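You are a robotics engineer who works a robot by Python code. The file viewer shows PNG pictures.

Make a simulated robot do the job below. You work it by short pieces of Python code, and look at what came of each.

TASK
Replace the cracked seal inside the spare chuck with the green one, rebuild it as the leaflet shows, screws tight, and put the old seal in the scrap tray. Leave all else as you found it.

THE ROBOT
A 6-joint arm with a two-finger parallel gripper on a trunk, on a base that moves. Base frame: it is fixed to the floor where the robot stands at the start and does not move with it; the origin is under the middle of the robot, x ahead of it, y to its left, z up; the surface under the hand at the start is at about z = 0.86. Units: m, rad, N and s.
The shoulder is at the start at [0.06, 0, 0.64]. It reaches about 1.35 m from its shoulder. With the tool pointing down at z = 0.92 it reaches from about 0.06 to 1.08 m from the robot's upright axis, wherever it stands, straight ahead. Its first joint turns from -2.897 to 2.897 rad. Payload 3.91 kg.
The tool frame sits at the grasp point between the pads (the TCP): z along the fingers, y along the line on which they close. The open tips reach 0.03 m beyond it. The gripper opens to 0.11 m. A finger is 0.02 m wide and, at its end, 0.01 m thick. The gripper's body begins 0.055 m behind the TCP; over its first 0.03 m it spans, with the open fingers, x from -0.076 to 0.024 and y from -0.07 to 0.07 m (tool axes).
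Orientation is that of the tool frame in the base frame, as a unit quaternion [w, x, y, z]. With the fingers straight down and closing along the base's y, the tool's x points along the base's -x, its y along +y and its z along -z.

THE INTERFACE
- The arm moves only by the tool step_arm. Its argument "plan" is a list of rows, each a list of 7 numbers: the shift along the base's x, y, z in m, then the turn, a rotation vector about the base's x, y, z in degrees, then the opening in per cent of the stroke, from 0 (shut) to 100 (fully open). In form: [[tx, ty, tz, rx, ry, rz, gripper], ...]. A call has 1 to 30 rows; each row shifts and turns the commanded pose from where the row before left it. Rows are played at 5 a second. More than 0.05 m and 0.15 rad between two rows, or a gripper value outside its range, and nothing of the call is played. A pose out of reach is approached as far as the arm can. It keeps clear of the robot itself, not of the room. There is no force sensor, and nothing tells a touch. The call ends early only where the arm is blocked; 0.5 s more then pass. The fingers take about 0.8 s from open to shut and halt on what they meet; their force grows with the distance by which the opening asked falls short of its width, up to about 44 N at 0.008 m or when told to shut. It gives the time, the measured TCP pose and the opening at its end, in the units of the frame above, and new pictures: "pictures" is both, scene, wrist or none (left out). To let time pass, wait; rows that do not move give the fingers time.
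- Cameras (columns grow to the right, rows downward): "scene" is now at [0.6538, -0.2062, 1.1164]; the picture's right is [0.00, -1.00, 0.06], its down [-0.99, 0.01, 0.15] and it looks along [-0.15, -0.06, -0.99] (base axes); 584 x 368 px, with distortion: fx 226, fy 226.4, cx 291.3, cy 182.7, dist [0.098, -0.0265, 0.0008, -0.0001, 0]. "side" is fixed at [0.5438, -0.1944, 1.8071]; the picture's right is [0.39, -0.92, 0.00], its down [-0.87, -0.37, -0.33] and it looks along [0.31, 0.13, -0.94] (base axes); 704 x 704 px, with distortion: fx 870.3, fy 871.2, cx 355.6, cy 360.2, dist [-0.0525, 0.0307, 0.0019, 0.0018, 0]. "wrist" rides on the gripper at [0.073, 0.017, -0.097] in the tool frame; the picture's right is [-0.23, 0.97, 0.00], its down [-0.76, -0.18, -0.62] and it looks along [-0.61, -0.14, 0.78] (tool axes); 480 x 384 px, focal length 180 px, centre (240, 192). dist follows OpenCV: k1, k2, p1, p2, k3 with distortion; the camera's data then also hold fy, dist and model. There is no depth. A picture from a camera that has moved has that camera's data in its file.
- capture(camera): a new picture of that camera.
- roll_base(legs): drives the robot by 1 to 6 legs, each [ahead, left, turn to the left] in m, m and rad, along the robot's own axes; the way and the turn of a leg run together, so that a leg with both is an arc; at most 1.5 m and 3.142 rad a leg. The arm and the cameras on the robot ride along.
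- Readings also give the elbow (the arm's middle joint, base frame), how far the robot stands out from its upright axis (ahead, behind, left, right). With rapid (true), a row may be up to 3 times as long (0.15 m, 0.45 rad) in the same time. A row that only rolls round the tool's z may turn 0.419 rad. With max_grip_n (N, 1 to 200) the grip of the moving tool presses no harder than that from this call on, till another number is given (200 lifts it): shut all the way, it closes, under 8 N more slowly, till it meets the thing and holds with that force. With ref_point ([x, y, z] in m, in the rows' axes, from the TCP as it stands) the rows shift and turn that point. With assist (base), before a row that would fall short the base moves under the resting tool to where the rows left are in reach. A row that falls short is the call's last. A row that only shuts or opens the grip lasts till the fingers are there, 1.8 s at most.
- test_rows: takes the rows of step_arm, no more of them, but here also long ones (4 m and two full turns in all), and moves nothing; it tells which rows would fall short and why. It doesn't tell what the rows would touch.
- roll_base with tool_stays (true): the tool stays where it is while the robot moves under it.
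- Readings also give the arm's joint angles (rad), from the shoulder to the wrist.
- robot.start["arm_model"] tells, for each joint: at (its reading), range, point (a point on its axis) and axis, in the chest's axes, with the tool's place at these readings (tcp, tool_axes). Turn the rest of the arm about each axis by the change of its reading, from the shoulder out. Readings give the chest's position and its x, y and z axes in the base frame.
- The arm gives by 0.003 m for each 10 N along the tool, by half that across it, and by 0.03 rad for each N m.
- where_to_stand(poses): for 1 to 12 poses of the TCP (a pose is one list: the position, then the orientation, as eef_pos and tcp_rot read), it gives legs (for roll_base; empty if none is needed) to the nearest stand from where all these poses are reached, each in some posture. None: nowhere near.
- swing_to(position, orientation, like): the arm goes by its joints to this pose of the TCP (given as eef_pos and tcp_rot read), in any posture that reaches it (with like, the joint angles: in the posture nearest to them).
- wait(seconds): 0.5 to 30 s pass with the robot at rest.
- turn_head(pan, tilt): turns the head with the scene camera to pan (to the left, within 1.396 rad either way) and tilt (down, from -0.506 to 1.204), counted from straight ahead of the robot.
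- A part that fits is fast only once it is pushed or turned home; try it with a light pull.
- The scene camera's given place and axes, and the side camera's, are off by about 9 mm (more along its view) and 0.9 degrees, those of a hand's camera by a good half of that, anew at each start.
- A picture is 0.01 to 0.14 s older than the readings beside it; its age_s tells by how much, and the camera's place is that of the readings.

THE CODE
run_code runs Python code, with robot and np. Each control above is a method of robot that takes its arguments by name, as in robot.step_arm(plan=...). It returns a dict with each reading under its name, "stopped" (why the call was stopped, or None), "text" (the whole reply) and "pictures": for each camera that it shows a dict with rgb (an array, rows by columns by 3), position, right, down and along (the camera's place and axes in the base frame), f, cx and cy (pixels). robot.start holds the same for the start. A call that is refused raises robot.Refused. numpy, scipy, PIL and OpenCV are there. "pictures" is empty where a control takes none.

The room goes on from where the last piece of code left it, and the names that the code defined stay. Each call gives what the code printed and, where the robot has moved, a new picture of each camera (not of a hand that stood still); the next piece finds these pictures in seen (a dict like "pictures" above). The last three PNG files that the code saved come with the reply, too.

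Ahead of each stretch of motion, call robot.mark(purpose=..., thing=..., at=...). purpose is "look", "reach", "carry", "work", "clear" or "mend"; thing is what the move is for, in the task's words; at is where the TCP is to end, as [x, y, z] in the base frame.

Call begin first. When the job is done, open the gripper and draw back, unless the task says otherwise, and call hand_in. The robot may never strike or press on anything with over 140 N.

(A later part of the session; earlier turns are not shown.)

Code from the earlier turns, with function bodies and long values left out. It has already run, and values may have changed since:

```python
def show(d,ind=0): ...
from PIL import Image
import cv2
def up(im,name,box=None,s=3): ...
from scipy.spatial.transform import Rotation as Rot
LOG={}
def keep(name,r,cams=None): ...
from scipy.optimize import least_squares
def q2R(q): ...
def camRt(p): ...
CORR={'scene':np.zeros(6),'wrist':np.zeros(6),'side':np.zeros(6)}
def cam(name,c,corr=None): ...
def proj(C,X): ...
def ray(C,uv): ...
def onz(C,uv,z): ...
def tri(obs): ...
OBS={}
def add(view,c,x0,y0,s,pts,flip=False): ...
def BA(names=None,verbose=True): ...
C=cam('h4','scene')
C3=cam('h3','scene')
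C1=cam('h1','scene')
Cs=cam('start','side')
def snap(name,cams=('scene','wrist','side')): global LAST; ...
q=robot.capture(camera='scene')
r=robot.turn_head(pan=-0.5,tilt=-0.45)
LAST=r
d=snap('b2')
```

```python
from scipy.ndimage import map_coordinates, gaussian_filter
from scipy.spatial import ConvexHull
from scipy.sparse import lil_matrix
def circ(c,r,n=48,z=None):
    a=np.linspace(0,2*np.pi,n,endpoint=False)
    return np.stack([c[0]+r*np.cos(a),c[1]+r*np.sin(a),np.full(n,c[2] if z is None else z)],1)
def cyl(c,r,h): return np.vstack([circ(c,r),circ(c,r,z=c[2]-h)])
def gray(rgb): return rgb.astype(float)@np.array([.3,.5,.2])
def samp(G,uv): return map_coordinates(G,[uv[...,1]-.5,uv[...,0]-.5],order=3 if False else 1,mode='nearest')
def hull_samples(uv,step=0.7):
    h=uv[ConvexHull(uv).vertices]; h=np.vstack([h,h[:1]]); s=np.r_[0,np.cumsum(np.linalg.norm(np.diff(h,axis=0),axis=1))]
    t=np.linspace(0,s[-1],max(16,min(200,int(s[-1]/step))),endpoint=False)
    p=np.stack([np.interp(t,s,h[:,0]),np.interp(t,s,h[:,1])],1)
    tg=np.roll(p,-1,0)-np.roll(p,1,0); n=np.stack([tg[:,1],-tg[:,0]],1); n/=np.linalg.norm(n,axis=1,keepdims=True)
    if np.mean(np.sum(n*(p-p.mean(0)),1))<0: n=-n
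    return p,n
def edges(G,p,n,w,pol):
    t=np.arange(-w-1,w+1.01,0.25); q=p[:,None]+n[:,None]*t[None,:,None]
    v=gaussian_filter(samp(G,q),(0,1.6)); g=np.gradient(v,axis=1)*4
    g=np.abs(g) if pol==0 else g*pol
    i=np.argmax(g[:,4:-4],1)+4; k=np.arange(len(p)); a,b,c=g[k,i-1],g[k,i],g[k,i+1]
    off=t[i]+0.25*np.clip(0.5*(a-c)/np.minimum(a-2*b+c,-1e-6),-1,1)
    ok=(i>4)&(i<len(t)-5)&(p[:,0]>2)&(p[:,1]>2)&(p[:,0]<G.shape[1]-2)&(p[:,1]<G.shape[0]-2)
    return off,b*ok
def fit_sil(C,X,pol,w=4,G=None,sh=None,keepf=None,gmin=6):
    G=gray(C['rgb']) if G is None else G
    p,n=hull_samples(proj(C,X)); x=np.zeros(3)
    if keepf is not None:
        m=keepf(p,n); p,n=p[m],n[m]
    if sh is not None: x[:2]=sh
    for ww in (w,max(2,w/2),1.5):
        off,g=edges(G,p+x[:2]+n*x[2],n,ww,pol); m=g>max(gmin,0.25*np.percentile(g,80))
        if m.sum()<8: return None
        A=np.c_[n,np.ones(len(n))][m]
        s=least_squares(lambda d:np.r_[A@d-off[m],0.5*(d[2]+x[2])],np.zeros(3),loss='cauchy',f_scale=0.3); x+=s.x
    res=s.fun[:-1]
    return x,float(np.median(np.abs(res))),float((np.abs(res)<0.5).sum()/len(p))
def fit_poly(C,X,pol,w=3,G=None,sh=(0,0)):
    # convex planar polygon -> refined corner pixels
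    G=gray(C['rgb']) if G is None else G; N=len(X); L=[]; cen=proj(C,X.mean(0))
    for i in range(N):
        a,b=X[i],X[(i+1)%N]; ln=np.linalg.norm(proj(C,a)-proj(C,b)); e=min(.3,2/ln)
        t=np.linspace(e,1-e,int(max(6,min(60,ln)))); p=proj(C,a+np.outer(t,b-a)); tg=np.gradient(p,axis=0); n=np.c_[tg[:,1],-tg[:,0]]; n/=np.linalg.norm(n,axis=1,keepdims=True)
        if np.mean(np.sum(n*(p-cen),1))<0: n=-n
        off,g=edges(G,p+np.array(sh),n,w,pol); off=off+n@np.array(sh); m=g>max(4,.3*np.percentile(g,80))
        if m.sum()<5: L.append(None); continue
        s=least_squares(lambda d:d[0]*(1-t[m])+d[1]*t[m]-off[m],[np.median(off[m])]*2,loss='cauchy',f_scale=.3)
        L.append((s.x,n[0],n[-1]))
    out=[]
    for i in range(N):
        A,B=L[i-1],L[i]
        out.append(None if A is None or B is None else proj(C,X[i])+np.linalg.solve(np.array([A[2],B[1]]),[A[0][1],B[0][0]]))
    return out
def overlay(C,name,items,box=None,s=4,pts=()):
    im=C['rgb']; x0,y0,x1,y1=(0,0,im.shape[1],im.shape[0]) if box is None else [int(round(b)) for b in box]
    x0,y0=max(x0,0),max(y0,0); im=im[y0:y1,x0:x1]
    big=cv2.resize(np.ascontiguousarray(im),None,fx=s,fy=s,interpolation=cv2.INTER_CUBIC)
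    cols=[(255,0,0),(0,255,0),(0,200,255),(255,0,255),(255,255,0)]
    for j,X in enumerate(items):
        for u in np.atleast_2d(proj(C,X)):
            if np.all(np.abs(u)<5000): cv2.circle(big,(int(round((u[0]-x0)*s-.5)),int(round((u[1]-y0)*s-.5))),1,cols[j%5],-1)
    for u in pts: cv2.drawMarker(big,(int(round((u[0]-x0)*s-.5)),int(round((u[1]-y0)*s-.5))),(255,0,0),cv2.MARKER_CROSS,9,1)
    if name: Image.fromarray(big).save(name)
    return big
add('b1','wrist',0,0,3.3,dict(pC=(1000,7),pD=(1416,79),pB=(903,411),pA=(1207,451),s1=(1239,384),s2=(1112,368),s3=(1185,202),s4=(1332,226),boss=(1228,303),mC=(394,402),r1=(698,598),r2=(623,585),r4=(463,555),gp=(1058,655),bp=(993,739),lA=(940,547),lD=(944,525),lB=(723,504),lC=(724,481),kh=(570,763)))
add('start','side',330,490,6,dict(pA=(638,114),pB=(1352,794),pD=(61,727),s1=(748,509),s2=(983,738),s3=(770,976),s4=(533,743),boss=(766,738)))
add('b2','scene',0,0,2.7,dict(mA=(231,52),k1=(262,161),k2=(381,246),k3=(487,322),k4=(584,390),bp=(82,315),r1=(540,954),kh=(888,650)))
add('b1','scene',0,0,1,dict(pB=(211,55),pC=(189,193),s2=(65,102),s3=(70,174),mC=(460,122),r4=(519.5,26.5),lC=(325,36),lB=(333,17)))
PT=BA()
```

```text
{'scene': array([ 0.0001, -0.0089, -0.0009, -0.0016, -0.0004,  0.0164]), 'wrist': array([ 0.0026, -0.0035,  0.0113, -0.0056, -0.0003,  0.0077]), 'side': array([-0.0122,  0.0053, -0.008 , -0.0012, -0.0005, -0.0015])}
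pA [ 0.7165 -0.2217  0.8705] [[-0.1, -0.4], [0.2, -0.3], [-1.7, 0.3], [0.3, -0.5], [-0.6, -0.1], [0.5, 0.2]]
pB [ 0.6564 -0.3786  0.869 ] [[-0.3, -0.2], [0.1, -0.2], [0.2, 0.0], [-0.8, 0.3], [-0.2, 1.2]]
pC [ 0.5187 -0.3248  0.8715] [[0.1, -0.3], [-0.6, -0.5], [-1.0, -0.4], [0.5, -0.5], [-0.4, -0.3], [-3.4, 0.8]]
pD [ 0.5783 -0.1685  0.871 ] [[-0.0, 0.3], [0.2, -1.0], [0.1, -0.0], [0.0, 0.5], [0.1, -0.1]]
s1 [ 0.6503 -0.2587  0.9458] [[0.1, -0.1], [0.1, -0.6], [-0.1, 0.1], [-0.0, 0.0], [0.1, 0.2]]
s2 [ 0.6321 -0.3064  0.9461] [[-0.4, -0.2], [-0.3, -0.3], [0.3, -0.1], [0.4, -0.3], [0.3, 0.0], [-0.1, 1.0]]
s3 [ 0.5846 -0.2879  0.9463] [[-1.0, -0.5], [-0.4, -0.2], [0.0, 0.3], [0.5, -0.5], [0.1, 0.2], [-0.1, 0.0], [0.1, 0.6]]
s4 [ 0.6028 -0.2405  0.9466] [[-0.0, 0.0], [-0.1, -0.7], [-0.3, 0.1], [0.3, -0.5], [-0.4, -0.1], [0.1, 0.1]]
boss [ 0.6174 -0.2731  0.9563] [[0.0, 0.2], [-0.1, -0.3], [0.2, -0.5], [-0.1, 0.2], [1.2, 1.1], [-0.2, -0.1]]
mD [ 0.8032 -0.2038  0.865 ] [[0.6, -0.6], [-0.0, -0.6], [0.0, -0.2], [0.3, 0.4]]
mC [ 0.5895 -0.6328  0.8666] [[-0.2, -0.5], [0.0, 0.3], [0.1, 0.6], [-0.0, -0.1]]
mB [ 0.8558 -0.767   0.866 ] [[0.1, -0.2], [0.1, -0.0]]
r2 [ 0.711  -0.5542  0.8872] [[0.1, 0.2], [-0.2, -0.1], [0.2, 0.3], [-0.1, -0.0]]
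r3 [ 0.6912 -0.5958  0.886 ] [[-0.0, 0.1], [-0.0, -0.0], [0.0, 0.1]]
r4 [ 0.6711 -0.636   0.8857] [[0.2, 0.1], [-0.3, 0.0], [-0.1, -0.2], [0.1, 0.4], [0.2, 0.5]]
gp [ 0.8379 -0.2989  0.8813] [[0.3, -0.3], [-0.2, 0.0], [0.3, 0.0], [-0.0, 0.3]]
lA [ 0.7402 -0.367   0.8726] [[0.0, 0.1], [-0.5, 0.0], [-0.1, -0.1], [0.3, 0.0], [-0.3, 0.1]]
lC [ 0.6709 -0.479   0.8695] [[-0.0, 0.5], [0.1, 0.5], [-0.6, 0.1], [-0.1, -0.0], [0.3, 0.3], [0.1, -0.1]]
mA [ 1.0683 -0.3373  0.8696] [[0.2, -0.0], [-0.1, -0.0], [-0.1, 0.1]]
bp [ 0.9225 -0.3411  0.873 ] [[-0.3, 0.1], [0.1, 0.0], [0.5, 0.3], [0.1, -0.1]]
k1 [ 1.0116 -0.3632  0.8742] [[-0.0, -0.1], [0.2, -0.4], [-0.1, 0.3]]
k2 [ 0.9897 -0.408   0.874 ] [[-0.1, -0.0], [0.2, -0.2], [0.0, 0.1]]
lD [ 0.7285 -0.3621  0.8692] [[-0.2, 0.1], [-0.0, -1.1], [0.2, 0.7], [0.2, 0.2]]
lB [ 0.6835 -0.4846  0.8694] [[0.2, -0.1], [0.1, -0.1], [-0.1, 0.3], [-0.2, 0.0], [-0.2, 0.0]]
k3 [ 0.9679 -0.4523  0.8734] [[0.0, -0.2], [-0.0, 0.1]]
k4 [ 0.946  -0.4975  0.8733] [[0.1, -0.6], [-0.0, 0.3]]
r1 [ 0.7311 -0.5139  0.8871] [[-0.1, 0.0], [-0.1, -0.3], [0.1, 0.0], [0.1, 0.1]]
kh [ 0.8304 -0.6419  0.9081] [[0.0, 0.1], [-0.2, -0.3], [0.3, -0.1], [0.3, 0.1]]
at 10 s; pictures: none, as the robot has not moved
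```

```python
Cs=cam('b2','side')
for n_,uv in dict(qA=(351,929),qB=(566,1141),qC=(529,1186),qD=(314,967)).items(): PT[n_]=onz(Cs,np.array([330+uv[0]/6,490+uv[1]/6]),0.871)
FE={}  # name -> (kind,params)
for k in ['s1','s2','s3','s4']: FE[k]=('cyl',0.005,0.006,+1)
FE['boss']=('cyl',0.0088,0.0,+1)
for k in ['r1','r2','r3','r4']: FE[k]=('cyl',0.003,0.0,+1)
for k in ['k1','k2','k3','k4']: FE[k]=('cyl',0.0025,0.0,-1)
FE['bp']=('cyl',0.0105,0.0,-1); FE['gp']=('cyl',0.0105,0.0,-1)
POLY={'lab':(['lA','lB','lC','lD'],-1),'slab':(['qA','qB','qC','qD'],-1)}
def auto(view,c,names,w=3,verbose=True,C=None,store=None):
    C=cam(view,c) if C is None else C; G=gray(C['rgb']); out={}; H,W=G.shape; store=OBS if store is None else store
    for k in names:
        if k in FE:
            _,r_,h_,pol=FE[k]; uv=proj(C,PT[k])
            if (PT[k]-C['t'])@C['R'][:,2]<0.02 or not(4<uv[0]<W-4 and 4<uv[1]<H-4): continue
            f=fit_sil(C,cyl(PT[k],r_,h_),pol,w,G)
            if f is None: continue
            sc=np.linalg.norm(PT[k]-C['t'])/C['fx']*1000
            ok=f[2]>0.6 and abs(f[0][2])<1.2
            if verbose: print(view,c,k,np.round(f[0],2),'dr mm %.2f'%(f[0][2]*sc),round(f[1],2),round(f[2],2),'' if ok else 'REJ')
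            if ok: out[k]=uv+f[0][:2]
        else:
            ks,pol=POLY[k]; X=np.array([PT[j] for j in ks]); cs=fit_poly(C,X,pol,w,G)
            for j,u in zip(ks,cs):
                if u is not None and 2<u[0]<W-2 and 2<u[1]<H-2: out[j]=u
            if verbose: print(view,c,k,[None if j not in out else np.round(out[j]-proj(C,PT[j]),1).tolist() for j in ks])
    for k,u in out.items(): store.setdefault(k,{})[(view,c)]=u
    return out
S=['s1','s2','s3','s4']; RK=['r1','r2','r3','r4']; KK=['k1','k2','k3','k4']
MAN={k:dict(v) for k,v in OBS.items()}
auto('start','scene',S+['boss']); auto('start','wrist',S+['boss','gp','r2','r3','r4','slab']); auto('start','side',S+['boss','gp','bp','k1','k2','lab','slab'],C=cam('b2','side'))
auto('h1','scene',['gp','bp','lab']+RK+KK); auto('h3','scene',S+['boss','lab']+RK); auto('h4','scene',['s3','s4','boss','slab'])
auto('b2','wrist',S+['boss','gp','bp','r1','r2','r4','lab','slab']); auto('b2','scene',KK+['bp','r1']); auto('b1','scene',['s2','s3','r4'])
overlay(cam('h3','scene'),'a.png',[cyl(PT[k],.005,.006) for k in S]+[circ(PT['boss'],.0088),circ(PT['boss'],.018),circ(PT['boss']-[0,0,.016],.05,120)],(0,150,240,368),6);
```

```text
start scene s1 [ 1.01  0.53 -0.24] dr mm -0.17 0.07 1.0 
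start scene s2 [ 0.96  0.73 -0.32] dr mm -0.27 0.09 1.0 
start scene s3 [ 1.11  1.15 -0.31] dr mm -0.26 0.11 1.0 
start scene s4 [ 0.5   0.83 -0.31] dr mm -0.22 0.09 1.0 
start scene boss [0.21 0.21 0.43] dr mm 0.31 0.07 0.85 
start wrist s1 [-0.26  0.82 -0.35] dr mm -0.58 0.08 1.0 
start wrist s2 [-0.09  0.56 -0.24] dr mm -0.40 0.09 1.0 
start wrist s3 [-0.05  0.5  -0.35] dr mm -0.53 0.12 1.0 
start wrist s4 [ 0.05  0.67 -0.27] dr mm -0.40 0.11 1.0 
start wrist boss [ 0.06 -0.16 -0.21] dr mm -0.32 0.17 0.84 
start wrist gp [-0.48 -0.16 -0.35] dr mm -0.90 0.14 1.0 
start wrist r2 [-0.03 -0.34  0.07] dr mm 0.19 0.12 1.0 
start wrist r3 [ 0.12 -0.17  0.11] dr mm 0.32 0.07 1.0 
start wrist r4 [-0.06 -0.12  0.09] dr mm 0.28 0.08 1.0 
start wrist slab [[0.1, 0.8], [0.0, 0.2], [0.4, 0.5], [0.2, 0.5]]
start side s1 [ 0.31 -0.13 -0.34] dr mm -0.35 0.08 1.0 
start side s2 [ 0.13 -0.04 -0.35] dr mm -0.35 0.08 1.0 
start side s3 [ 0.25  0.15 -0.4 ] dr mm -0.39 0.06 1.0 
start side s4 [ 0.16 -0.08 -0.37] dr mm -0.37 0.07 1.0 
start side boss [ 0.08 -0.02  0.17] dr mm 0.16 0.08 1.0 
start side gp [ 0.08 -0.06 -0.91] dr mm -1.02 0.11 1.0 
start side bp [ 0.31  0.   -0.55] dr mm -0.64 0.07 1.0 
start side k1 [ 0.2   0.03 -0.06] dr mm -0.08 0.08 1.0 
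start side k2 [ 0.46  0.11 -0.19] dr mm -0.23 0.07 1.0 
start side lab [[0.6, -0.4], None, None, [-0.2, -0.3]]
start side slab [[-0.2, -0.2], [-0.1, 0.7], [-0.3, 0.2], [-0.3, 0.4]]
h1 scene gp [-0.07  0.32 -0.8 ] dr mm -1.03 0.11 1.0 
h1 scene bp [ 0.04  0.01 -0.41] dr mm -0.63 0.09 1.0 
h1 scene lab [[0.1, -0.7], [0.4, 0.4], [-0.1, 0.5], [-0.0, 0.1]]
h1 scene r1 [ 0.06 -0.01  0.09] dr mm 0.14 0.09 1.0 
h1 scene r2 [0.1  0.11 0.01] dr mm 0.02 0.07 1.0 
h1 scene r3 [0.17 0.2  0.09] dr mm 0.18 0.08 1.0 
h1 scene r4 [0.47 0.11 0.09] dr mm 0.18 0.08 1.0 
h1 scene k1 [-0.04 -0.02 -0.01] dr mm -0.03 0.11 1.0 
h1 scene k2 [-0.37 -0.05 -0.01] dr mm -0.01 0.09 1.0 
h1 scene k3 [ 0.13  0.12 -0.02] dr mm -0.04 0.08 1.0 
h1 scene k4 [ 0.26  0.39 -0.05] dr mm -0.10 0.09 1.0 
h3 scene s1 [ 0.17  0.94 -0.32] dr mm -0.26 0.09 1.0 
h3 scene s2 [ 0.48  0.95 -0.26] dr mm -0.21 0.11 1.0 
h3 scene s3 [ 0.68  1.39 -0.41] dr mm -0.36 0.09 1.0 
h3 scene s4 [-0.22  1.68 -0.29] dr mm -0.25 0.15 0.94 
h3 scene boss [0.75 0.22 0.45] dr mm 0.35 0.12 1.0 
h3 scene lab [[0.1, -0.0], [0.3, 0.4], [-0.4, 0.3], [-0.2, -0.0]]
h3 scene r1 [0.13 0.24 0.07] dr mm 0.10 0.05 1.0 
h3 scene r2 [-0.04 -0.01  0.13] dr mm 0.21 0.08 1.0 
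h3 scene r3 [-0.07  0.19  0.07] dr mm 0.13 0.06 1.0 
h3 scene r4 [0.19 0.3  0.14] dr mm 0.28 0.08 1.0 
h4 scene s3 [ 1.01  1.11 -0.34] dr mm -0.27 0.09 1.0 
h4 scene s4 [ 0.52  0.78 -0.26] dr mm -0.19 0.08 1.0 
h4 scene boss [-1.3   0.64 -0.72] dr mm -0.52 0.17 0.73 
h4 scene slab [[0.1, 0.8], [0.1, 1.5], [0.3, 0.9], [-0.1, 1.0]]
b2 wrist s1 [-0.35  0.76 -0.41] dr mm -0.67 0.1 1.0 
b2 wrist s2 [-0.22  0.5  -0.34] dr mm -0.51 0.1 1.0 
b2 wrist s3 [-0.4   0.67 -0.4 ] dr mm -0.60 0.07 1.0 
b2 wrist s4 [-0.49  0.84 -0.36] dr mm -0.59 0.14 1.0 
b2 wrist boss [-1.77  0.51 -0.06] dr mm -0.09 0.2 0.76 
b2 wrist gp [-0.82 -0.2  -0.34] dr mm -0.81 0.16 0.95 
b2 wrist bp [-0.53  0.04 -0.16] dr mm -0.44 0.05 1.0 
b2 wrist r1 [-0.15 -0.14 -0.03] dr mm -0.07 0.09 1.0 
b2 wrist r2 [ 0.01 -0.24 -0.11] dr mm -0.23 0.05 1.0 
b2 wrist r4 [-0.   -0.2   0.04] dr mm 0.10 0.09 1.0 
b2 wrist lab [[-1.4, 0.0], [0.2, 0.1], [-0.2, -0.4], [0.3, 0.3]]
b2 wrist slab [[0.4, 0.3], [0.2, -0.1], [0.1, 0.4], [0.1, 0.4]]
b2 scene k1 [0.46 0.09 0.  ] dr mm 0.00 0.13 0.95 
b2 scene k2 [ 0.24  0.18 -0.02] dr mm -0.04 0.07 1.0 
b2 scene k3 [ 0.2   0.1  -0.05] dr mm -0.07 0.06 1.0 
b2 scene k4 [0.06 0.21 0.06] dr mm 0.08 0.15 1.0 
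b2 scene bp [ 0.3   0.05 -0.55] dr mm -0.79 0.12 0.97 
b2 scene r1 [0.27 0.41 0.48] dr mm 0.55 0.1 1.0 
b1 scene s2 [-1.98  0.78 -0.32] dr mm -0.29 0.09 1.0 
b1 scene s3 [-1.25  1.31 -0.34] dr mm -0.34 0.1 1.0 
b1 scene r4 [0.54 0.08 0.47] dr mm 0.63 0.08 1.0
at 10 s; pictures: a.png
```

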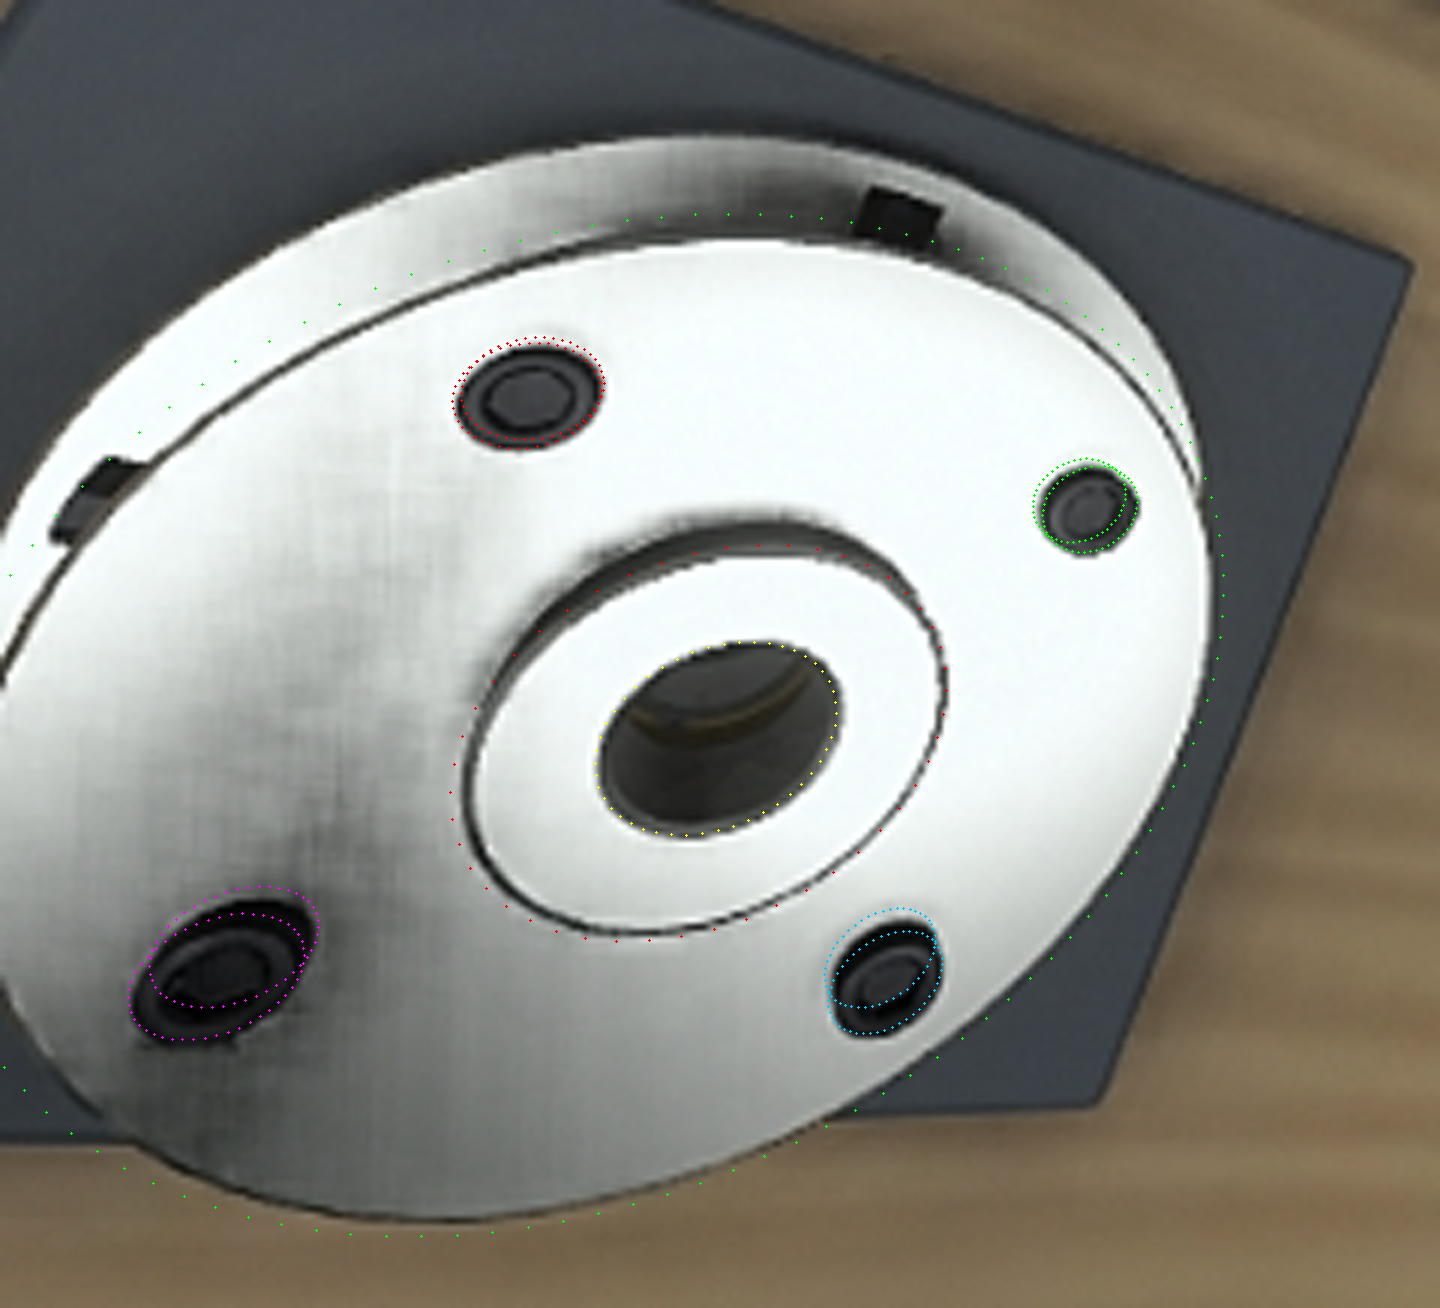

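```python
FE['gp']=('cyl',0.0097,0.0,-1); FE['bp']=('cyl',0.0099,0.0,-1)
for k in S: FE[k]=('cyl',0.0049,0.006,+1)
for k in RK: FE[k]=('cyl',0.0032,0.0,+1)
FE['boss']=('cyl',0.009,0.0,+1)
# drop the b1 wrist view (arm was still settling), keep coarse points at low weight
for k in OBS:
    OBS[k].pop(('b1','wrist'),None)
COARSE={'pA','pB','pC','pD','mA','mB','mC','mD','kh'}
STATION={v:'S0' for v in ['start','h1','h2','h3','h4']}
VOFF={}; GROUPS=[S,RK,KK,['lA','lB','lC','lD'],['qA','qB','qC','qD'],['mA','mB','mC','mD'],['pA','pB','pC','pD']]
def cam(name,c,corr=None,voff=None,useoff=True):
    p=LOG[name]['pics'][c]; R,t=camRt(p); k=(CORR if corr is None else corr)[c]; voff=VOFF if voff is None else voff
    t=t+R@k[3:6]; R=R@Rot.from_rotvec(k[:3]).as_matrix()
    if c!='side' and useoff:
        o=LOG[name]['pos']
        for key in (name,STATION.get(name)):
            if key in voff:
                D=Rot.from_rotvec(voff[key][:3]).as_matrix(); R=D@R; t=o+D@(t-o)+voff[key][3:]
    return dict(R=R,t=t,fx=p['f'],fy=p.get('fy',p['f']),cx=p['cx'],cy=p['cy'],d=np.array(p.get('dist',[0]*5),float),rgb=p['rgb'])
SIGV={}
def BA(verbose=1,sv=(0.0012,0.0004)):
    names=[k for k in OBS if len(OBS[k])>=2]
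    for k in names:
        if k not in PT: PT[k]=tri([(cam(v,c),uv) for (v,c),uv in OBS[k].items()])[0]
    cs=['scene','wrist','side']; byv={}
    for i,k in enumerate(names):
        for vc,uv in OBS[k].items(): byv.setdefault(vc,[]).append((i,uv,0.9 if k in COARSE else (0.35 if k[0] in 'lq' or k=='boss' else 0.18)))
    byv={vc:(np.array([a[0] for a in L]),np.array([a[1] for a in L]),np.array([a[2] for a in L])) for vc,L in byv.items()}
    vs=sorted({v for v,c in byv if c!='side'})+['S0']; nv=len(vs)
    sig=np.array([SIGV.get(v,[0.003]*3+[0.002]*3 if v=='S0' else [sv[0]]*3+[sv[1]]*3) for v in vs])
    G=[[names.index(k) for k in g if k in names] for g in GROUPS]
    def f(x):
        corr={c:x[6*i:6*i+6] for i,c in enumerate(cs)}; V=x[18:18+6*nv].reshape(-1,6); X=x[18+6*nv:].reshape(-1,3); vo=dict(zip(vs,V)); res=[]
        for vc,(I,U,sg) in byv.items():
            e=(proj(cam(*vc,corr,vo),X[I])-U)/sg[:,None]; e=e.ravel(); res.append(e/(1+(e/2.5)**2)**.25)
        res.append(x[:18]/np.array(([.012]*3+[.009]*3)+([.007]*3+[.005]*3)+([.012]*3+[.008]*3)))
        res.append((V/sig).ravel())
        for g in G:
            if len(g)>1: res.append((X[g,2]-X[g,2].mean())/0.00015)
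        return np.concatenate(res)
    x0=np.concatenate([CORR[c] for c in cs]+[VOFF.get(v,np.zeros(6)) for v in vs]+[PT[k] for k in names])
    s=least_squares(f,x0,x_scale=1e-3,max_nfev=15)
    for i,c in enumerate(cs): CORR[c]=s.x[6*i:6*i+6]
    VOFF.update(dict(zip(vs,s.x[18:18+6*nv].reshape(-1,6))))
    PT.update(dict(zip(names,s.x[18+6*nv:].reshape(-1,3))))
    sd=np.sqrt(np.diag(np.linalg.inv(s.jac.T@s.jac)))
    if verbose:
        for i,c in enumerate(cs): print(c,np.round(CORR[c]*1000,1),'+-',np.round(sd[6*i:6*i+6]*1000,1))
        for v in vs: print(v,np.round(VOFF[v]*1000,1),{c:round(float(np.sqrt(np.mean(((proj(cam(v,c),np.array([PT[names[i]] for i in byv[(v,c)][0]]))-byv[(v,c)][1])/byv[(v,c)][2][:,None])**2))),1) for c in cs if (v,c) in byv})
        if verbose>1 or True:
            print('; '.join('%s %s'%(k,np.round(PT[k],4)) for k in names if verbose>1 or k[0] not in 'lqmp'))
        i=names.index('s1'); print('sd s1',np.round(sd[18+6*nv+3*i:][:3]*1000,2))
BA(2)
```

```text
scene [ 1.4 -5.9 -1.4 -2.6 -1.3 15.5] +- [2.3 1.7 0.9 1.  0.8 0.9]
wrist [ 0.8 -2.6  6.9 -4.7  0.2  6.6] +- [2.7 1.5 1.6 1.2 1.2 0.8]
side [ -8.9   6.9 -10.7  -2.9   2.1  -1.4] +- [2.5 2.5 1.9 2.8 2.5 4.2]
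b1 [-0.3  0.6  0.  -0.4 -0.  -0.1] {'scene': 0.5}
b2 [ 0.2 -0.4 -0.3  0.4  0.   0.1] {'scene': 0.3, 'wrist': 0.5}
h1 [ 0.4 -0.7 -0.1  0.3  0.   0. ] {'scene': 0.5}
h2 [-0.   0.1 -0.  -0.1 -0.  -0. ] {'scene': 0.2}
h3 [-0.3 -0.3  0.   0.   0.   0.1] {'scene': 0.4}
h4 [ 0.1  0.1 -0.4 -0.2 -0.1  0.1] {'scene': 0.7}
start [-0.1  0.6  0.6 -0.1  0.  -0.2] {'scene': 0.4, 'wrist': 0.4, 'side': 0.4}
S0 [ 0.2 -0.7  0.7 -0.4 -0.6 -0.4] {}
pA [ 0.7176 -0.2216  0.8695]; pB [ 0.6577 -0.3786  0.8695]; pC [ 0.5186 -0.3263  0.8695]; pD [ 0.5791 -0.1685  0.8695]; s1 [ 0.6508 -0.2587  0.9479]; s2 [ 0.6327 -0.3061  0.9478]; s3 [ 0.5853 -0.288   0.9479]; s4 [ 0.6034 -0.2405  0.948 ]; boss [ 0.618  -0.2732  0.9559]; mD [ 0.8026 -0.2041  0.8701]; mC [ 0.5918 -0.6301  0.8701]; mB [ 0.8562 -0.7622  0.8701]; r2 [ 0.7122 -0.5536  0.8883]; r3 [ 0.6923 -0.5938  0.8883]; r4 [ 0.6723 -0.6343  0.8882]; gp [ 0.8391 -0.2987  0.8809]; lA [ 0.7422 -0.3678  0.8709]; lC [ 0.6718 -0.4782  0.8708]; mA [ 1.07   -0.3365  0.8701]; bp [ 0.9237 -0.3409  0.8741]; k1 [ 1.013  -0.3628  0.8751]; k2 [ 0.991  -0.4076  0.8751]; lD [ 0.7295 -0.3612  0.8709]; lB [ 0.6845 -0.484   0.8709]; k3 [ 0.9687 -0.452   0.8751]; k4 [ 0.9464 -0.497   0.8751]; r1 [ 0.7322 -0.5133  0.8883]; kh [ 0.8312 -0.6401  0.9103]; qA [ 0.5678 -0.2274  0.873 ]; qB [ 0.55   -0.2741  0.873 ]; qC [ 0.5414 -0.2709  0.873 ]; qD [ 0.5593 -0.224   0.873 ]
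sd s1 [0.93 1.57 2.06]
at 10 s; pictures: none, as the robot has not moved
```

```python
def Rz(a): return Rot.from_rotvec([0,0,a]).as_matrix()
rng=np.random.default_rng(0)
k_=np.arange(150)+.5; ph=np.arccos(1-2*k_/150); th=np.pi*(1+5**.5)*k_
SPH=np.c_[np.cos(th)*np.sin(ph),np.sin(th)*np.sin(ph),np.cos(ph)]
def rbox(c,R,dims,rr):
    return c+(np.sign(SPH)*(np.array(dims)/2-rr)+SPH*rr)@R.T
def yel(rgb): a=rgb.astype(float); return (a[...,0]+a[...,1])/2-a[...,2]
def fit_model(fun,x0,views,ws=(6,3,2,1.5),prior=None,verbose=True,fs=0.3):
    # views: list of (C,G,pol,keepf); fun(x)-> list of point clouds (convex silhouettes)
    x=np.array(x0,float)
    for w in ws:
        D=[]
        for vi,(C,G,pol,keepf) in enumerate(views):
            for j,X in enumerate(fun(x)):
                p,n=hull_samples(proj(C,X))
                if keepf is not None:
                    m=keepf(p,n,j); p,n=p[m],n[m]
                if len(p)<3: continue
                off,g=edges(G,p,n,w,pol[j] if isinstance(pol,(list,tuple)) else pol); m=g>max(3,.25*np.percentile(g,80))
                D.append((vi,j,(p+n*off[:,None])[m],n[m]))
        def f(x):
            Xs=fun(x); res=[]
            for vi,j,q,n in D:
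                uv=proj(views[vi][0],Xs[j]); res.append((uv@n.T).max(0)-np.sum(q*n,1))
            if prior is not None: res.append(prior(x))
            return np.concatenate(res)
        s=least_squares(f,x,loss='cauchy',f_scale=fs*max(1,w/2),x_scale=1e-3,diff_step=None); x=s.x
    if verbose: print('fit',np.round(x,4),'med res %.2f'%np.median(np.abs(s.fun)),'n',len(s.fun),[len(d[2]) for d in D])
    return x
vs=[cam(v,'scene') for v in ('h1','h3','b2')]
hf=lambda x:[rbox(x[:3],Rz(x[3]),x[4:7],x[7])]
xh=fit_model(hf,[0.830,-0.637,0.975,np.radians(63.6),0.08,0.018,0.024,0.004],[(C,yel(C['rgb']),-1,None) for C in vs])
print(np.degrees(xh[3]), np.degrees(np.arctan2(*(PT['r1']-PT['r4'])[1::-1])))
ims=[]
for C in vs:
    u=proj(C,xh[:3]); ims.append(overlay(C,None,[hull_samples and hf(xh)[0],np.array([PT['kh']+[0,0,z] for z in np.linspace(-.04,.06,21)])],(u[0]-75,u[1]-45,u[0]+45,u[1]+45),5))
Image.fromarray(np.hstack([i[:450,:600] for i in ims])).save('a.png')
```

```text
fit [ 0.8308 -0.6403  0.9709  1.1242  0.0802  0.0184  0.0192  0.0058] med res 0.11 n 548 [171, 177, 200]
64.40968388051951 63.66077305093079
at 10 s; pictures: a.png
```

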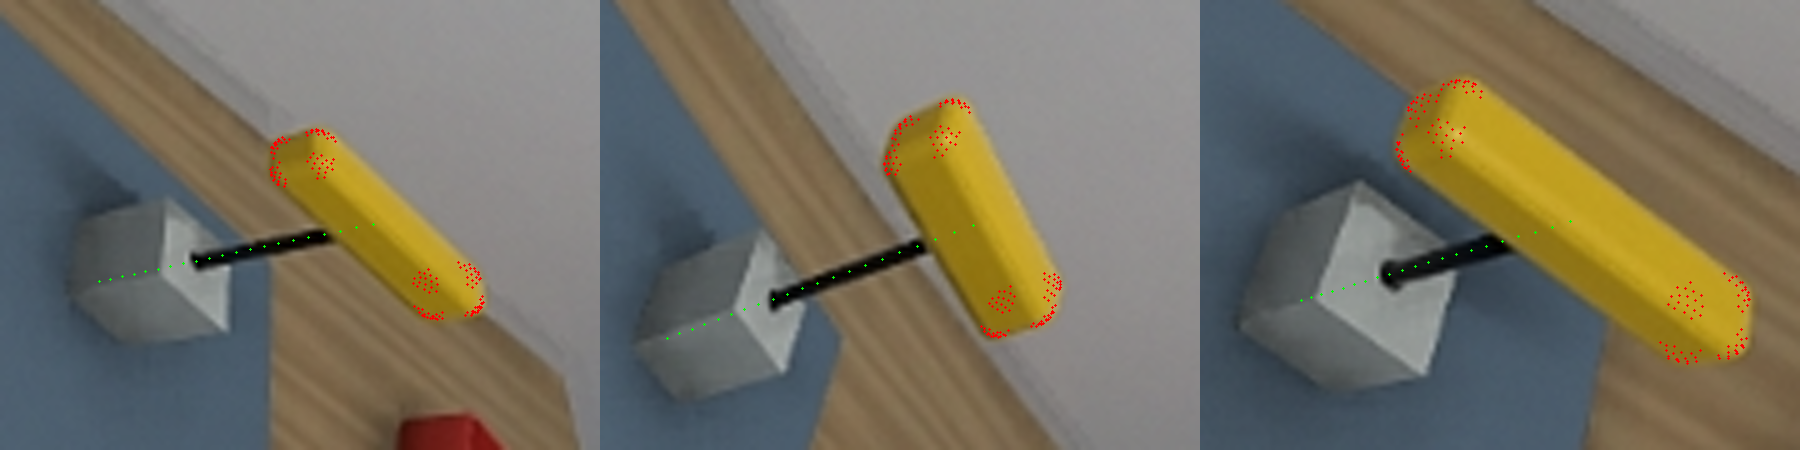

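```python
FLIP=np.diag([-1.,1,-1])
def Rtool(psi): return Rz(psi)@FLIP
CMD=dict(p=np.array([0.6141,-0.4223,1.0914]),psi=-0.006,g=100.0,tilt=np.zeros(3))
HIST=[]
def yaw_of(R): return float(np.arctan2(-R[1,0],-R[0,0]))
def wrap(a): return (a+np.pi)%(2*np.pi)-np.pi
def state(r=None):
    r=LAST if r is None else r
    R=q2R(r['tcp_rot']); e=np.array(r['eef_pos'])-CMD['p']; rv=Rot.from_matrix(R@Rtool(CMD['psi']).T).as_rotvec()
    return 'pos %s psi %.1f | err mm %s rot mrad %s | open %.4f j6 %.2f t %.1f %s'%(r['eef_pos'],np.degrees(CMD['psi']+rv[2]),np.round(e*1000,1),np.round(rv*1000,0),r['opening'],r['joint angles'][-1],r['clock'],r['stopped'] or '')
def play(rows,quiet=False,**kw):
    global LAST
    rows=[list(map(float,x)) for x in rows]
    for i in range(0,len(rows),30):
        ch=rows[i:i+30]; r=robot.step_arm(plan=ch,**kw); LAST=r; a=np.array(ch)
        CMD['p']=CMD['p']+a[:,:3].sum(0); CMD['psi']+=np.radians(a[:,5].sum()); CMD['g']=a[-1,6]; CMD['tilt']=CMD['tilt']+np.radians(a[:,3:6].sum(0))*[1,1,0]
        HIST.append((CMD['p'].copy(),CMD['psi'],np.array(r['eef_pos']),np.array(r['tcp_rot']),r['joint angles']))
        if r['stopped'] or 'short' in r['text'] or 'blocked' in r['text']:
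            print('!!',r['text']); raise RuntimeError('stopped')
    if not quiet: print(state())
    return r
def plan(wps,v=0.22,acc=0.35,blend=0.03,vend=None,wmax=0.72):
    # wps: list of (pos, psi or None, grip or None); rounded corners, eased speed
    P=[np.r_[CMD['p'],CMD['psi'],CMD['g']]]
    for w in wps:
        w=list(w)+[None]*(3-len(w)); P.append(np.r_[w[0],P[-1][3] if w[1] is None else w[1],P[-1][4] if w[2] is None else w[2]])
    P=np.array(P); Q=[P[0]]
    for i in range(1,len(P)-1):
        l0=np.linalg.norm(P[i,:3]-P[i-1,:3]); l1=np.linalg.norm(P[i+1,:3]-P[i,:3]); b=blend[i-1] if np.ndim(blend) else blend
        a=P[i]+(P[i-1]-P[i])*min(.5,b/max(l0,1e-9)); c=P[i]+(P[i+1]-P[i])*min(.5,b/max(l1,1e-9))
        for t in np.linspace(0,1,9): Q.append((1-t)**2*a+2*t*(1-t)*P[i]+t*t*c)
    Q.append(P[-1]); Q=np.array(Q); dQ=np.diff(Q,axis=0)
    ds=np.maximum(np.linalg.norm(dQ[:,:3],axis=1),np.abs(dQ[:,3])*v/wmax)+1e-9; s=np.r_[0,np.cumsum(ds)]; L=s[-1]
    ss=np.linspace(0,L,400); sm=(ss[1:]+ss[:-1])/2
    vel=np.minimum(v,np.minimum(np.sqrt(2*acc*sm+0.01**2),np.sqrt(2*(acc*0.6)*(L-sm)+0.005**2)))
    if vend: vel=np.where(L-sm<vend[0],np.minimum(vel,vend[1]),vel)
    T=np.r_[0,np.cumsum(np.diff(ss)/vel)]; n=max(1,int(np.ceil(T[-1]/0.2)))
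    sk=np.interp(np.linspace(0,T[-1],n+1),T,ss); K=np.stack([np.interp(sk,s,Q[:,j]) for j in range(5)],1); d=np.diff(K,axis=0)
    return [[*d[i,:3],0,0,np.degrees(d[i,3]),float(np.clip(K[i+1,4],0,100))] for i in range(n)]
def go(wps,quiet=False,hold=0,kw={},**k):
    rows=plan(wps,**k); rows+=[[0,0,0,0,0,0,rows[-1][6]]]*hold
    return play(rows,quiet,**kw)
def G(w): return w/0.11*100
robot.mark(purpose="reach",thing="hex key",at=[0.831,-0.640,1.03])
r=robot.turn_head(pan=0.0,tilt=0.5); LAST=r; print(r['text'])
psiK=np.radians(64.0-90)
rows=plan([([0.80,-0.61,1.07],psiK),([0.831,-0.640,1.03],psiK)])
print(len(rows)); print(robot.test_rows(plan=rows)['text'])
```

```text
clock: 11.4
eef_pos: [0.6141, -0.4223, 1.0914]
tcp_rot: [-0.001, 0.003, 1.0, 0.0]
opening: 0.1103
joint angles: [0.382, -0.096, 0.0, 1.634, 0.0, 1.604, -0.382]
elbow: [0.1031, -0.2134, 1.2354]
robot x, y, heading: [0.0573, -0.2196, -0.008]
stands out: [0.67, 0.305, 0.305, 0.305]
chest position: [0.1185, -0.2207, 0.6399]
chest axes: [[1.0, -0.0061, -0.0024], [0.0061, 1.0, 0.0006], [0.0024, -0.0006, 1.0]]
head pan, tilt: [-0.002, 0.501]
12
every row is in reach
at 11 s; pictures: scene, wrist, side
```

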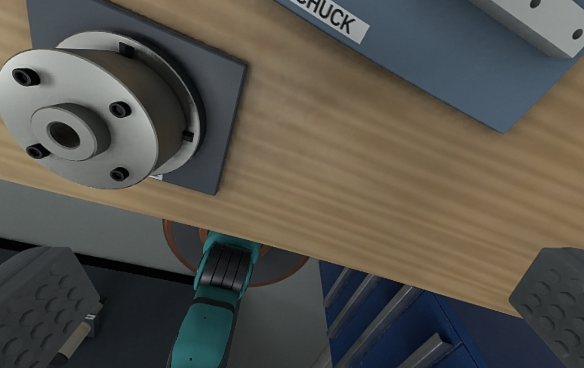

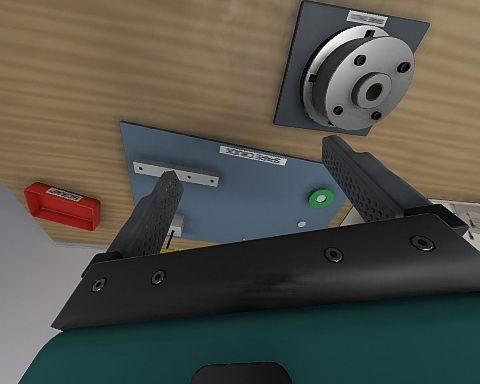

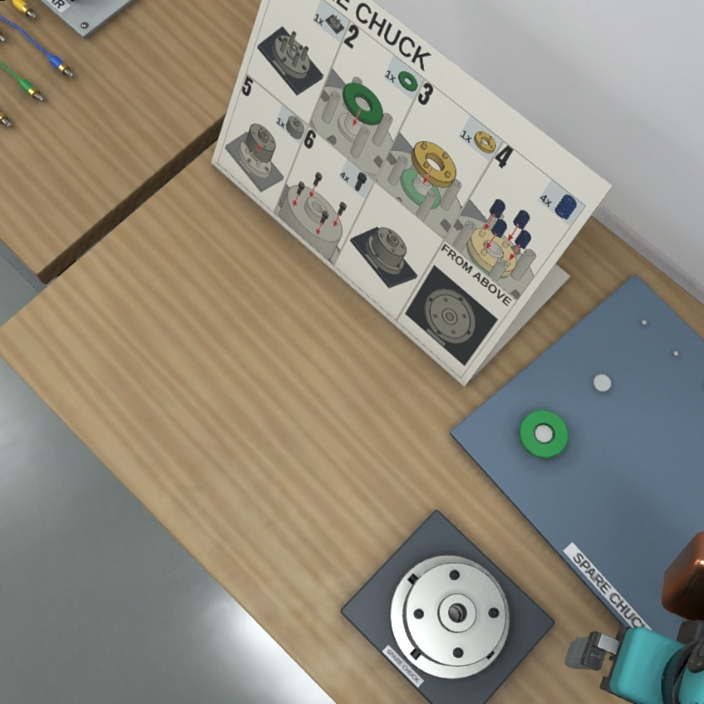

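```python
snap('b3',('scene',))
play(rows)
d=snap('k0',('scene','wrist'))
print(LAST['text'])
for c in ('scene','wrist'):
    C=cam('k0',c); overlay(C,c+'.png',[hf(xh)[0],np.array([PT['kh']+[0,0,z] for z in np.linspace(-.04,.06,21)]),np.array([PT[k] for k in RK+KK])],None if c=='scene' else (60,0,420,260),2.7 if c=='scene' else 4)
```

```text
pos [0.8321, -0.6385, 1.0322] psi -26.0 | err mm [1.1 1.5 2.2] rot mrad [ 3.  5. -0.] | open 0.1103 j6 -0.08 t 15.3 
clock: 15.3
eef_pos: [0.8321, -0.6385, 1.0322]
tcp_rot: [-0.003, 0.225, 0.974, 0.001]
opening: 0.1103
joint angles: [0.524, 0.414, 0.0, 1.1, 0.0, 1.628, -0.077]
elbow: [0.3563, -0.3594, 1.1624]
joints allow a turn about the tool's z of: [2.967, -2.793]
robot x, y, heading: [0.0573, -0.2196, -0.008]
stands out: [0.892, 0.305, 0.305, 0.493]
chest position: [0.1179, -0.2204, 0.6394]
chest axes: [[1.0, -0.0061, -0.0044], [0.0061, 1.0, 0.002], [0.0044, -0.002, 1.0]]
head pan, tilt: [-0.002, 0.501]
at 15 s; pictures: scene, wrist, side, scene.png, wrist.png
```

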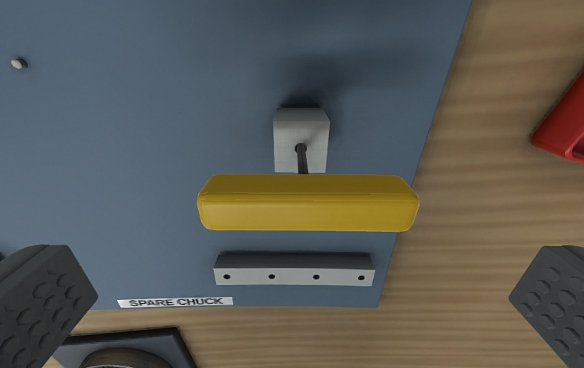

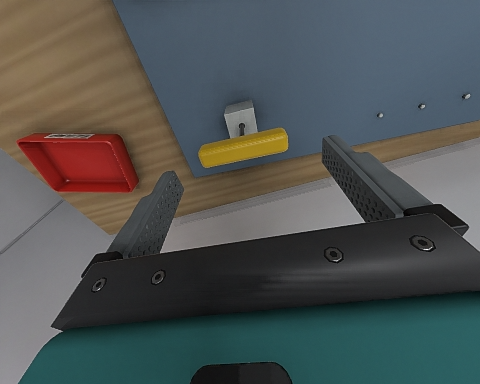

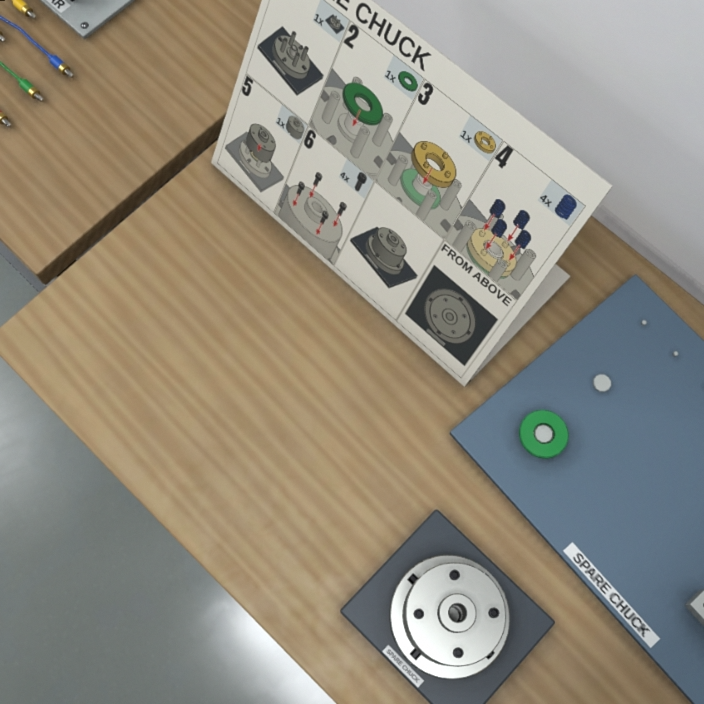

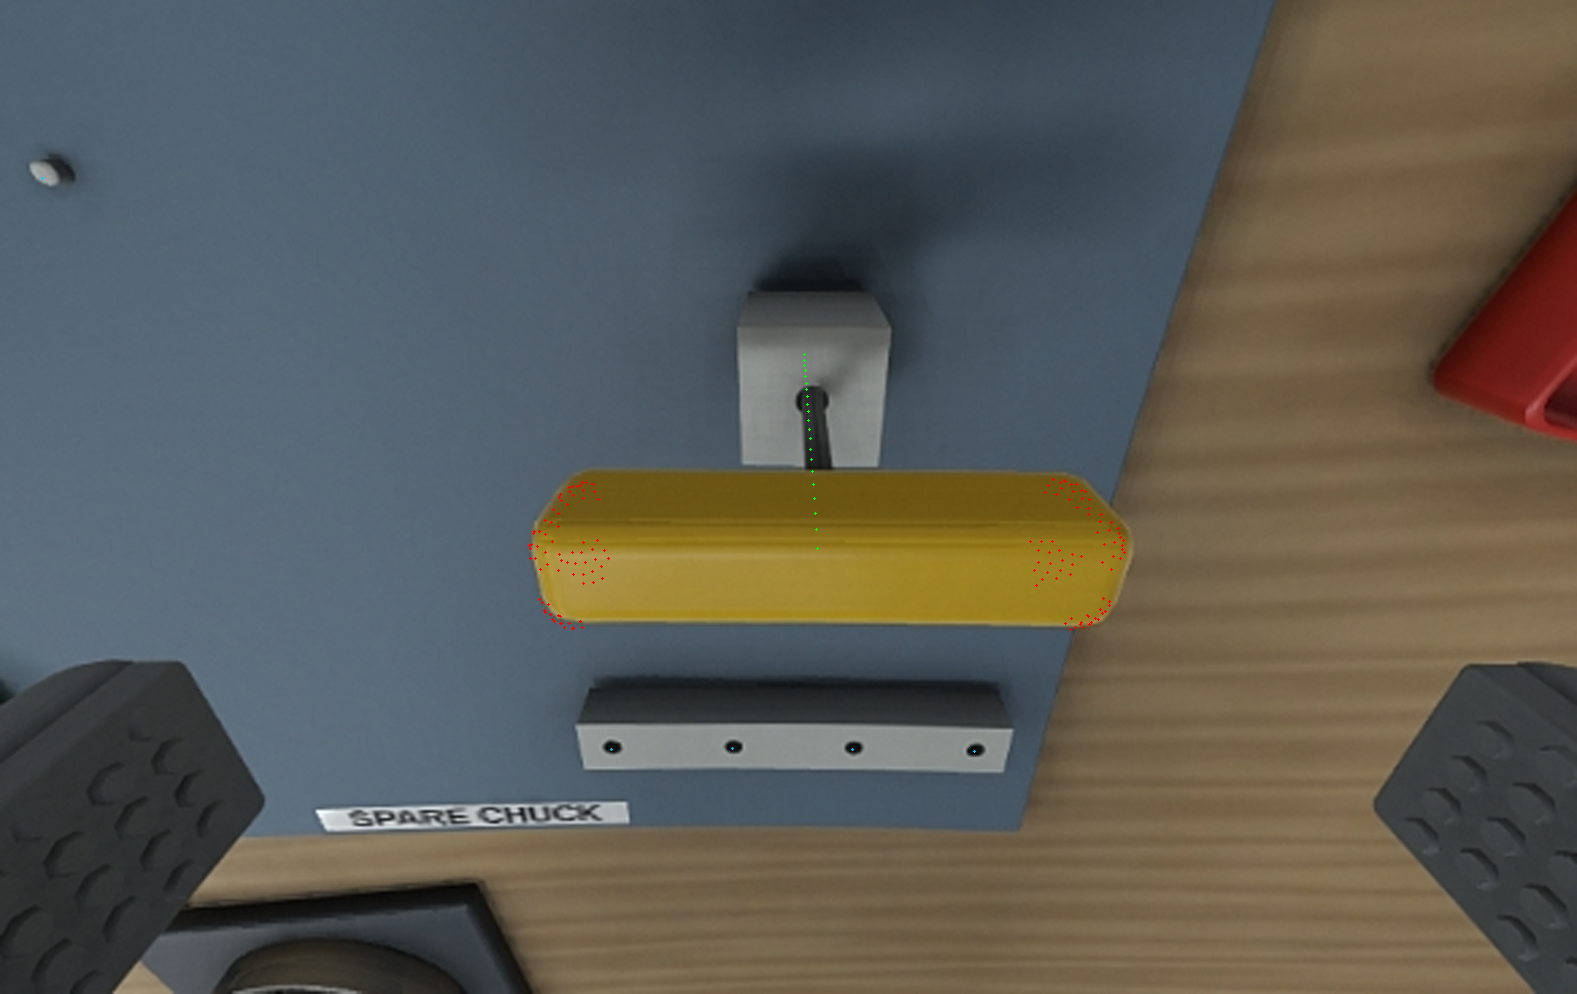

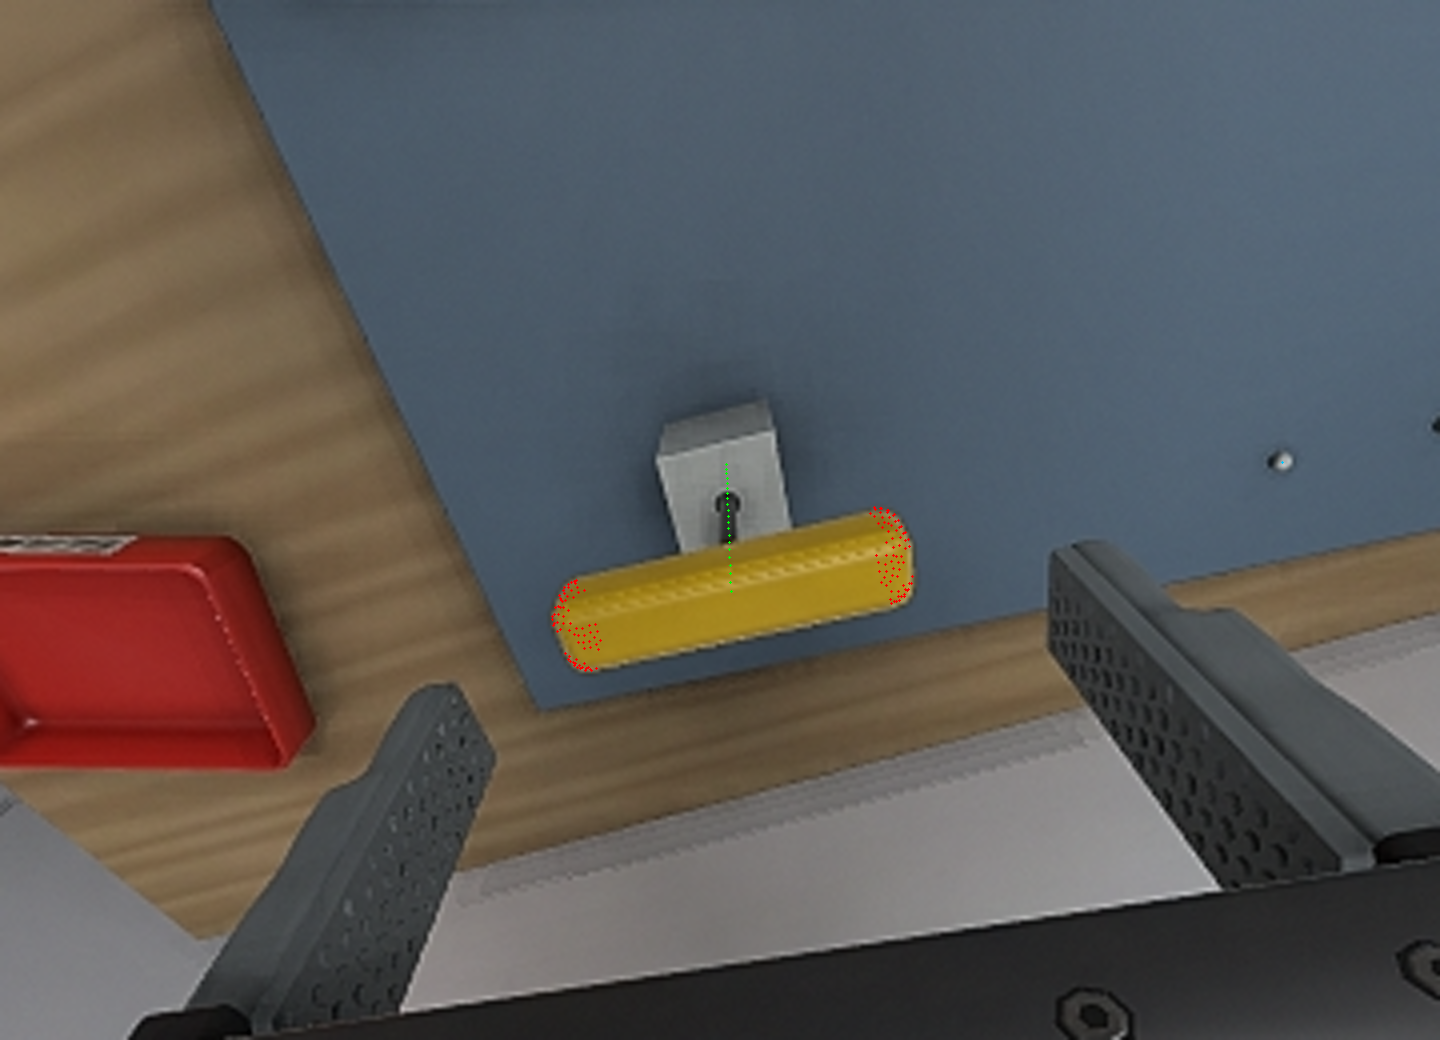

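```python
def toolpose(name): return q2R(LOG[name]['quat']),LOG[name]['pos']
def camT(name,c,corr=None):
    C=dict(cam(name,c,corr,useoff=False)); R,p=toolpose(name); C['R']=R.T@C['R']; C['t']=R.T@(C['t']-p); return C
for n in ('start','b1','b2','k0'):
    R,p=toolpose(n); Rc,tc=camRt(LOG[n]['pics']['wrist']); print(n,np.round(R.T@(tc-p),4),np.round(Rot.from_matrix(R.T@Rc).as_rotvec(),4))
for n in ('b3','k0'):
    R,p=toolpose(n); Rc,tc=camRt(LOG[n]['pics']['scene']); print(n,np.round(R.T@(tc-p),4),np.round(Rot.from_matrix(R.T@Rc).as_rotvec(),4))
def fing(b): 
    t=np.linspace(0,1,15)[:,None]; out=[]
    for sy in (-1,1):
        c=np.array([[-.01,sy*b,-.03],[-.01,sy*b,.03],[.01,sy*b,.03],[.01,sy*b,-.03]])
        out+= [c[i]+(c[i+1]-c[i])*t for i in range(3)]
    return np.vstack(out)
Cs_,Cw_=camT('k0','scene'),camT('k0','wrist')
def bright(C,g=0.6): C=dict(C); C['rgb']=(255*(C['rgb']/255.)**g).astype(np.uint8); return C
a=overlay(bright(Cs_),None,[fing(.05515)],(0,230,120,368),6); b=overlay(bright(Cs_),None,[fing(.05515)],(464,230,584,368),6)
Image.fromarray(np.hstack([a,b])).save('a.png')
a=overlay(bright(Cw_),None,[fing(.05515)],(110,160,200,260),8); b=overlay(bright(Cw_),None,[fing(.05515)],(310,125,400,225),8)
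Image.fromarray(np.hstack([a,b])).save('b.png')
```

```text
start [ 0.0711  0.0174 -0.0986] [-0.4801 -0.6038  1.7272]
b1 [ 0.0728  0.0177 -0.0977] [-0.4782 -0.6029  1.7212]
b2 [ 0.0727  0.0168 -0.0968] [-0.4784 -0.6022  1.7232]
k0 [ 0.0729  0.0173 -0.0969] [-0.4817 -0.603   1.7223]
b3 [-0.0573  0.     -0.0282] [-0.3916  0.3928 -1.5347]
k0 [-0.057  -0.0001 -0.0282] [-0.3895  0.3926 -1.5352]
at 15 s; pictures: a.png, b.png
```

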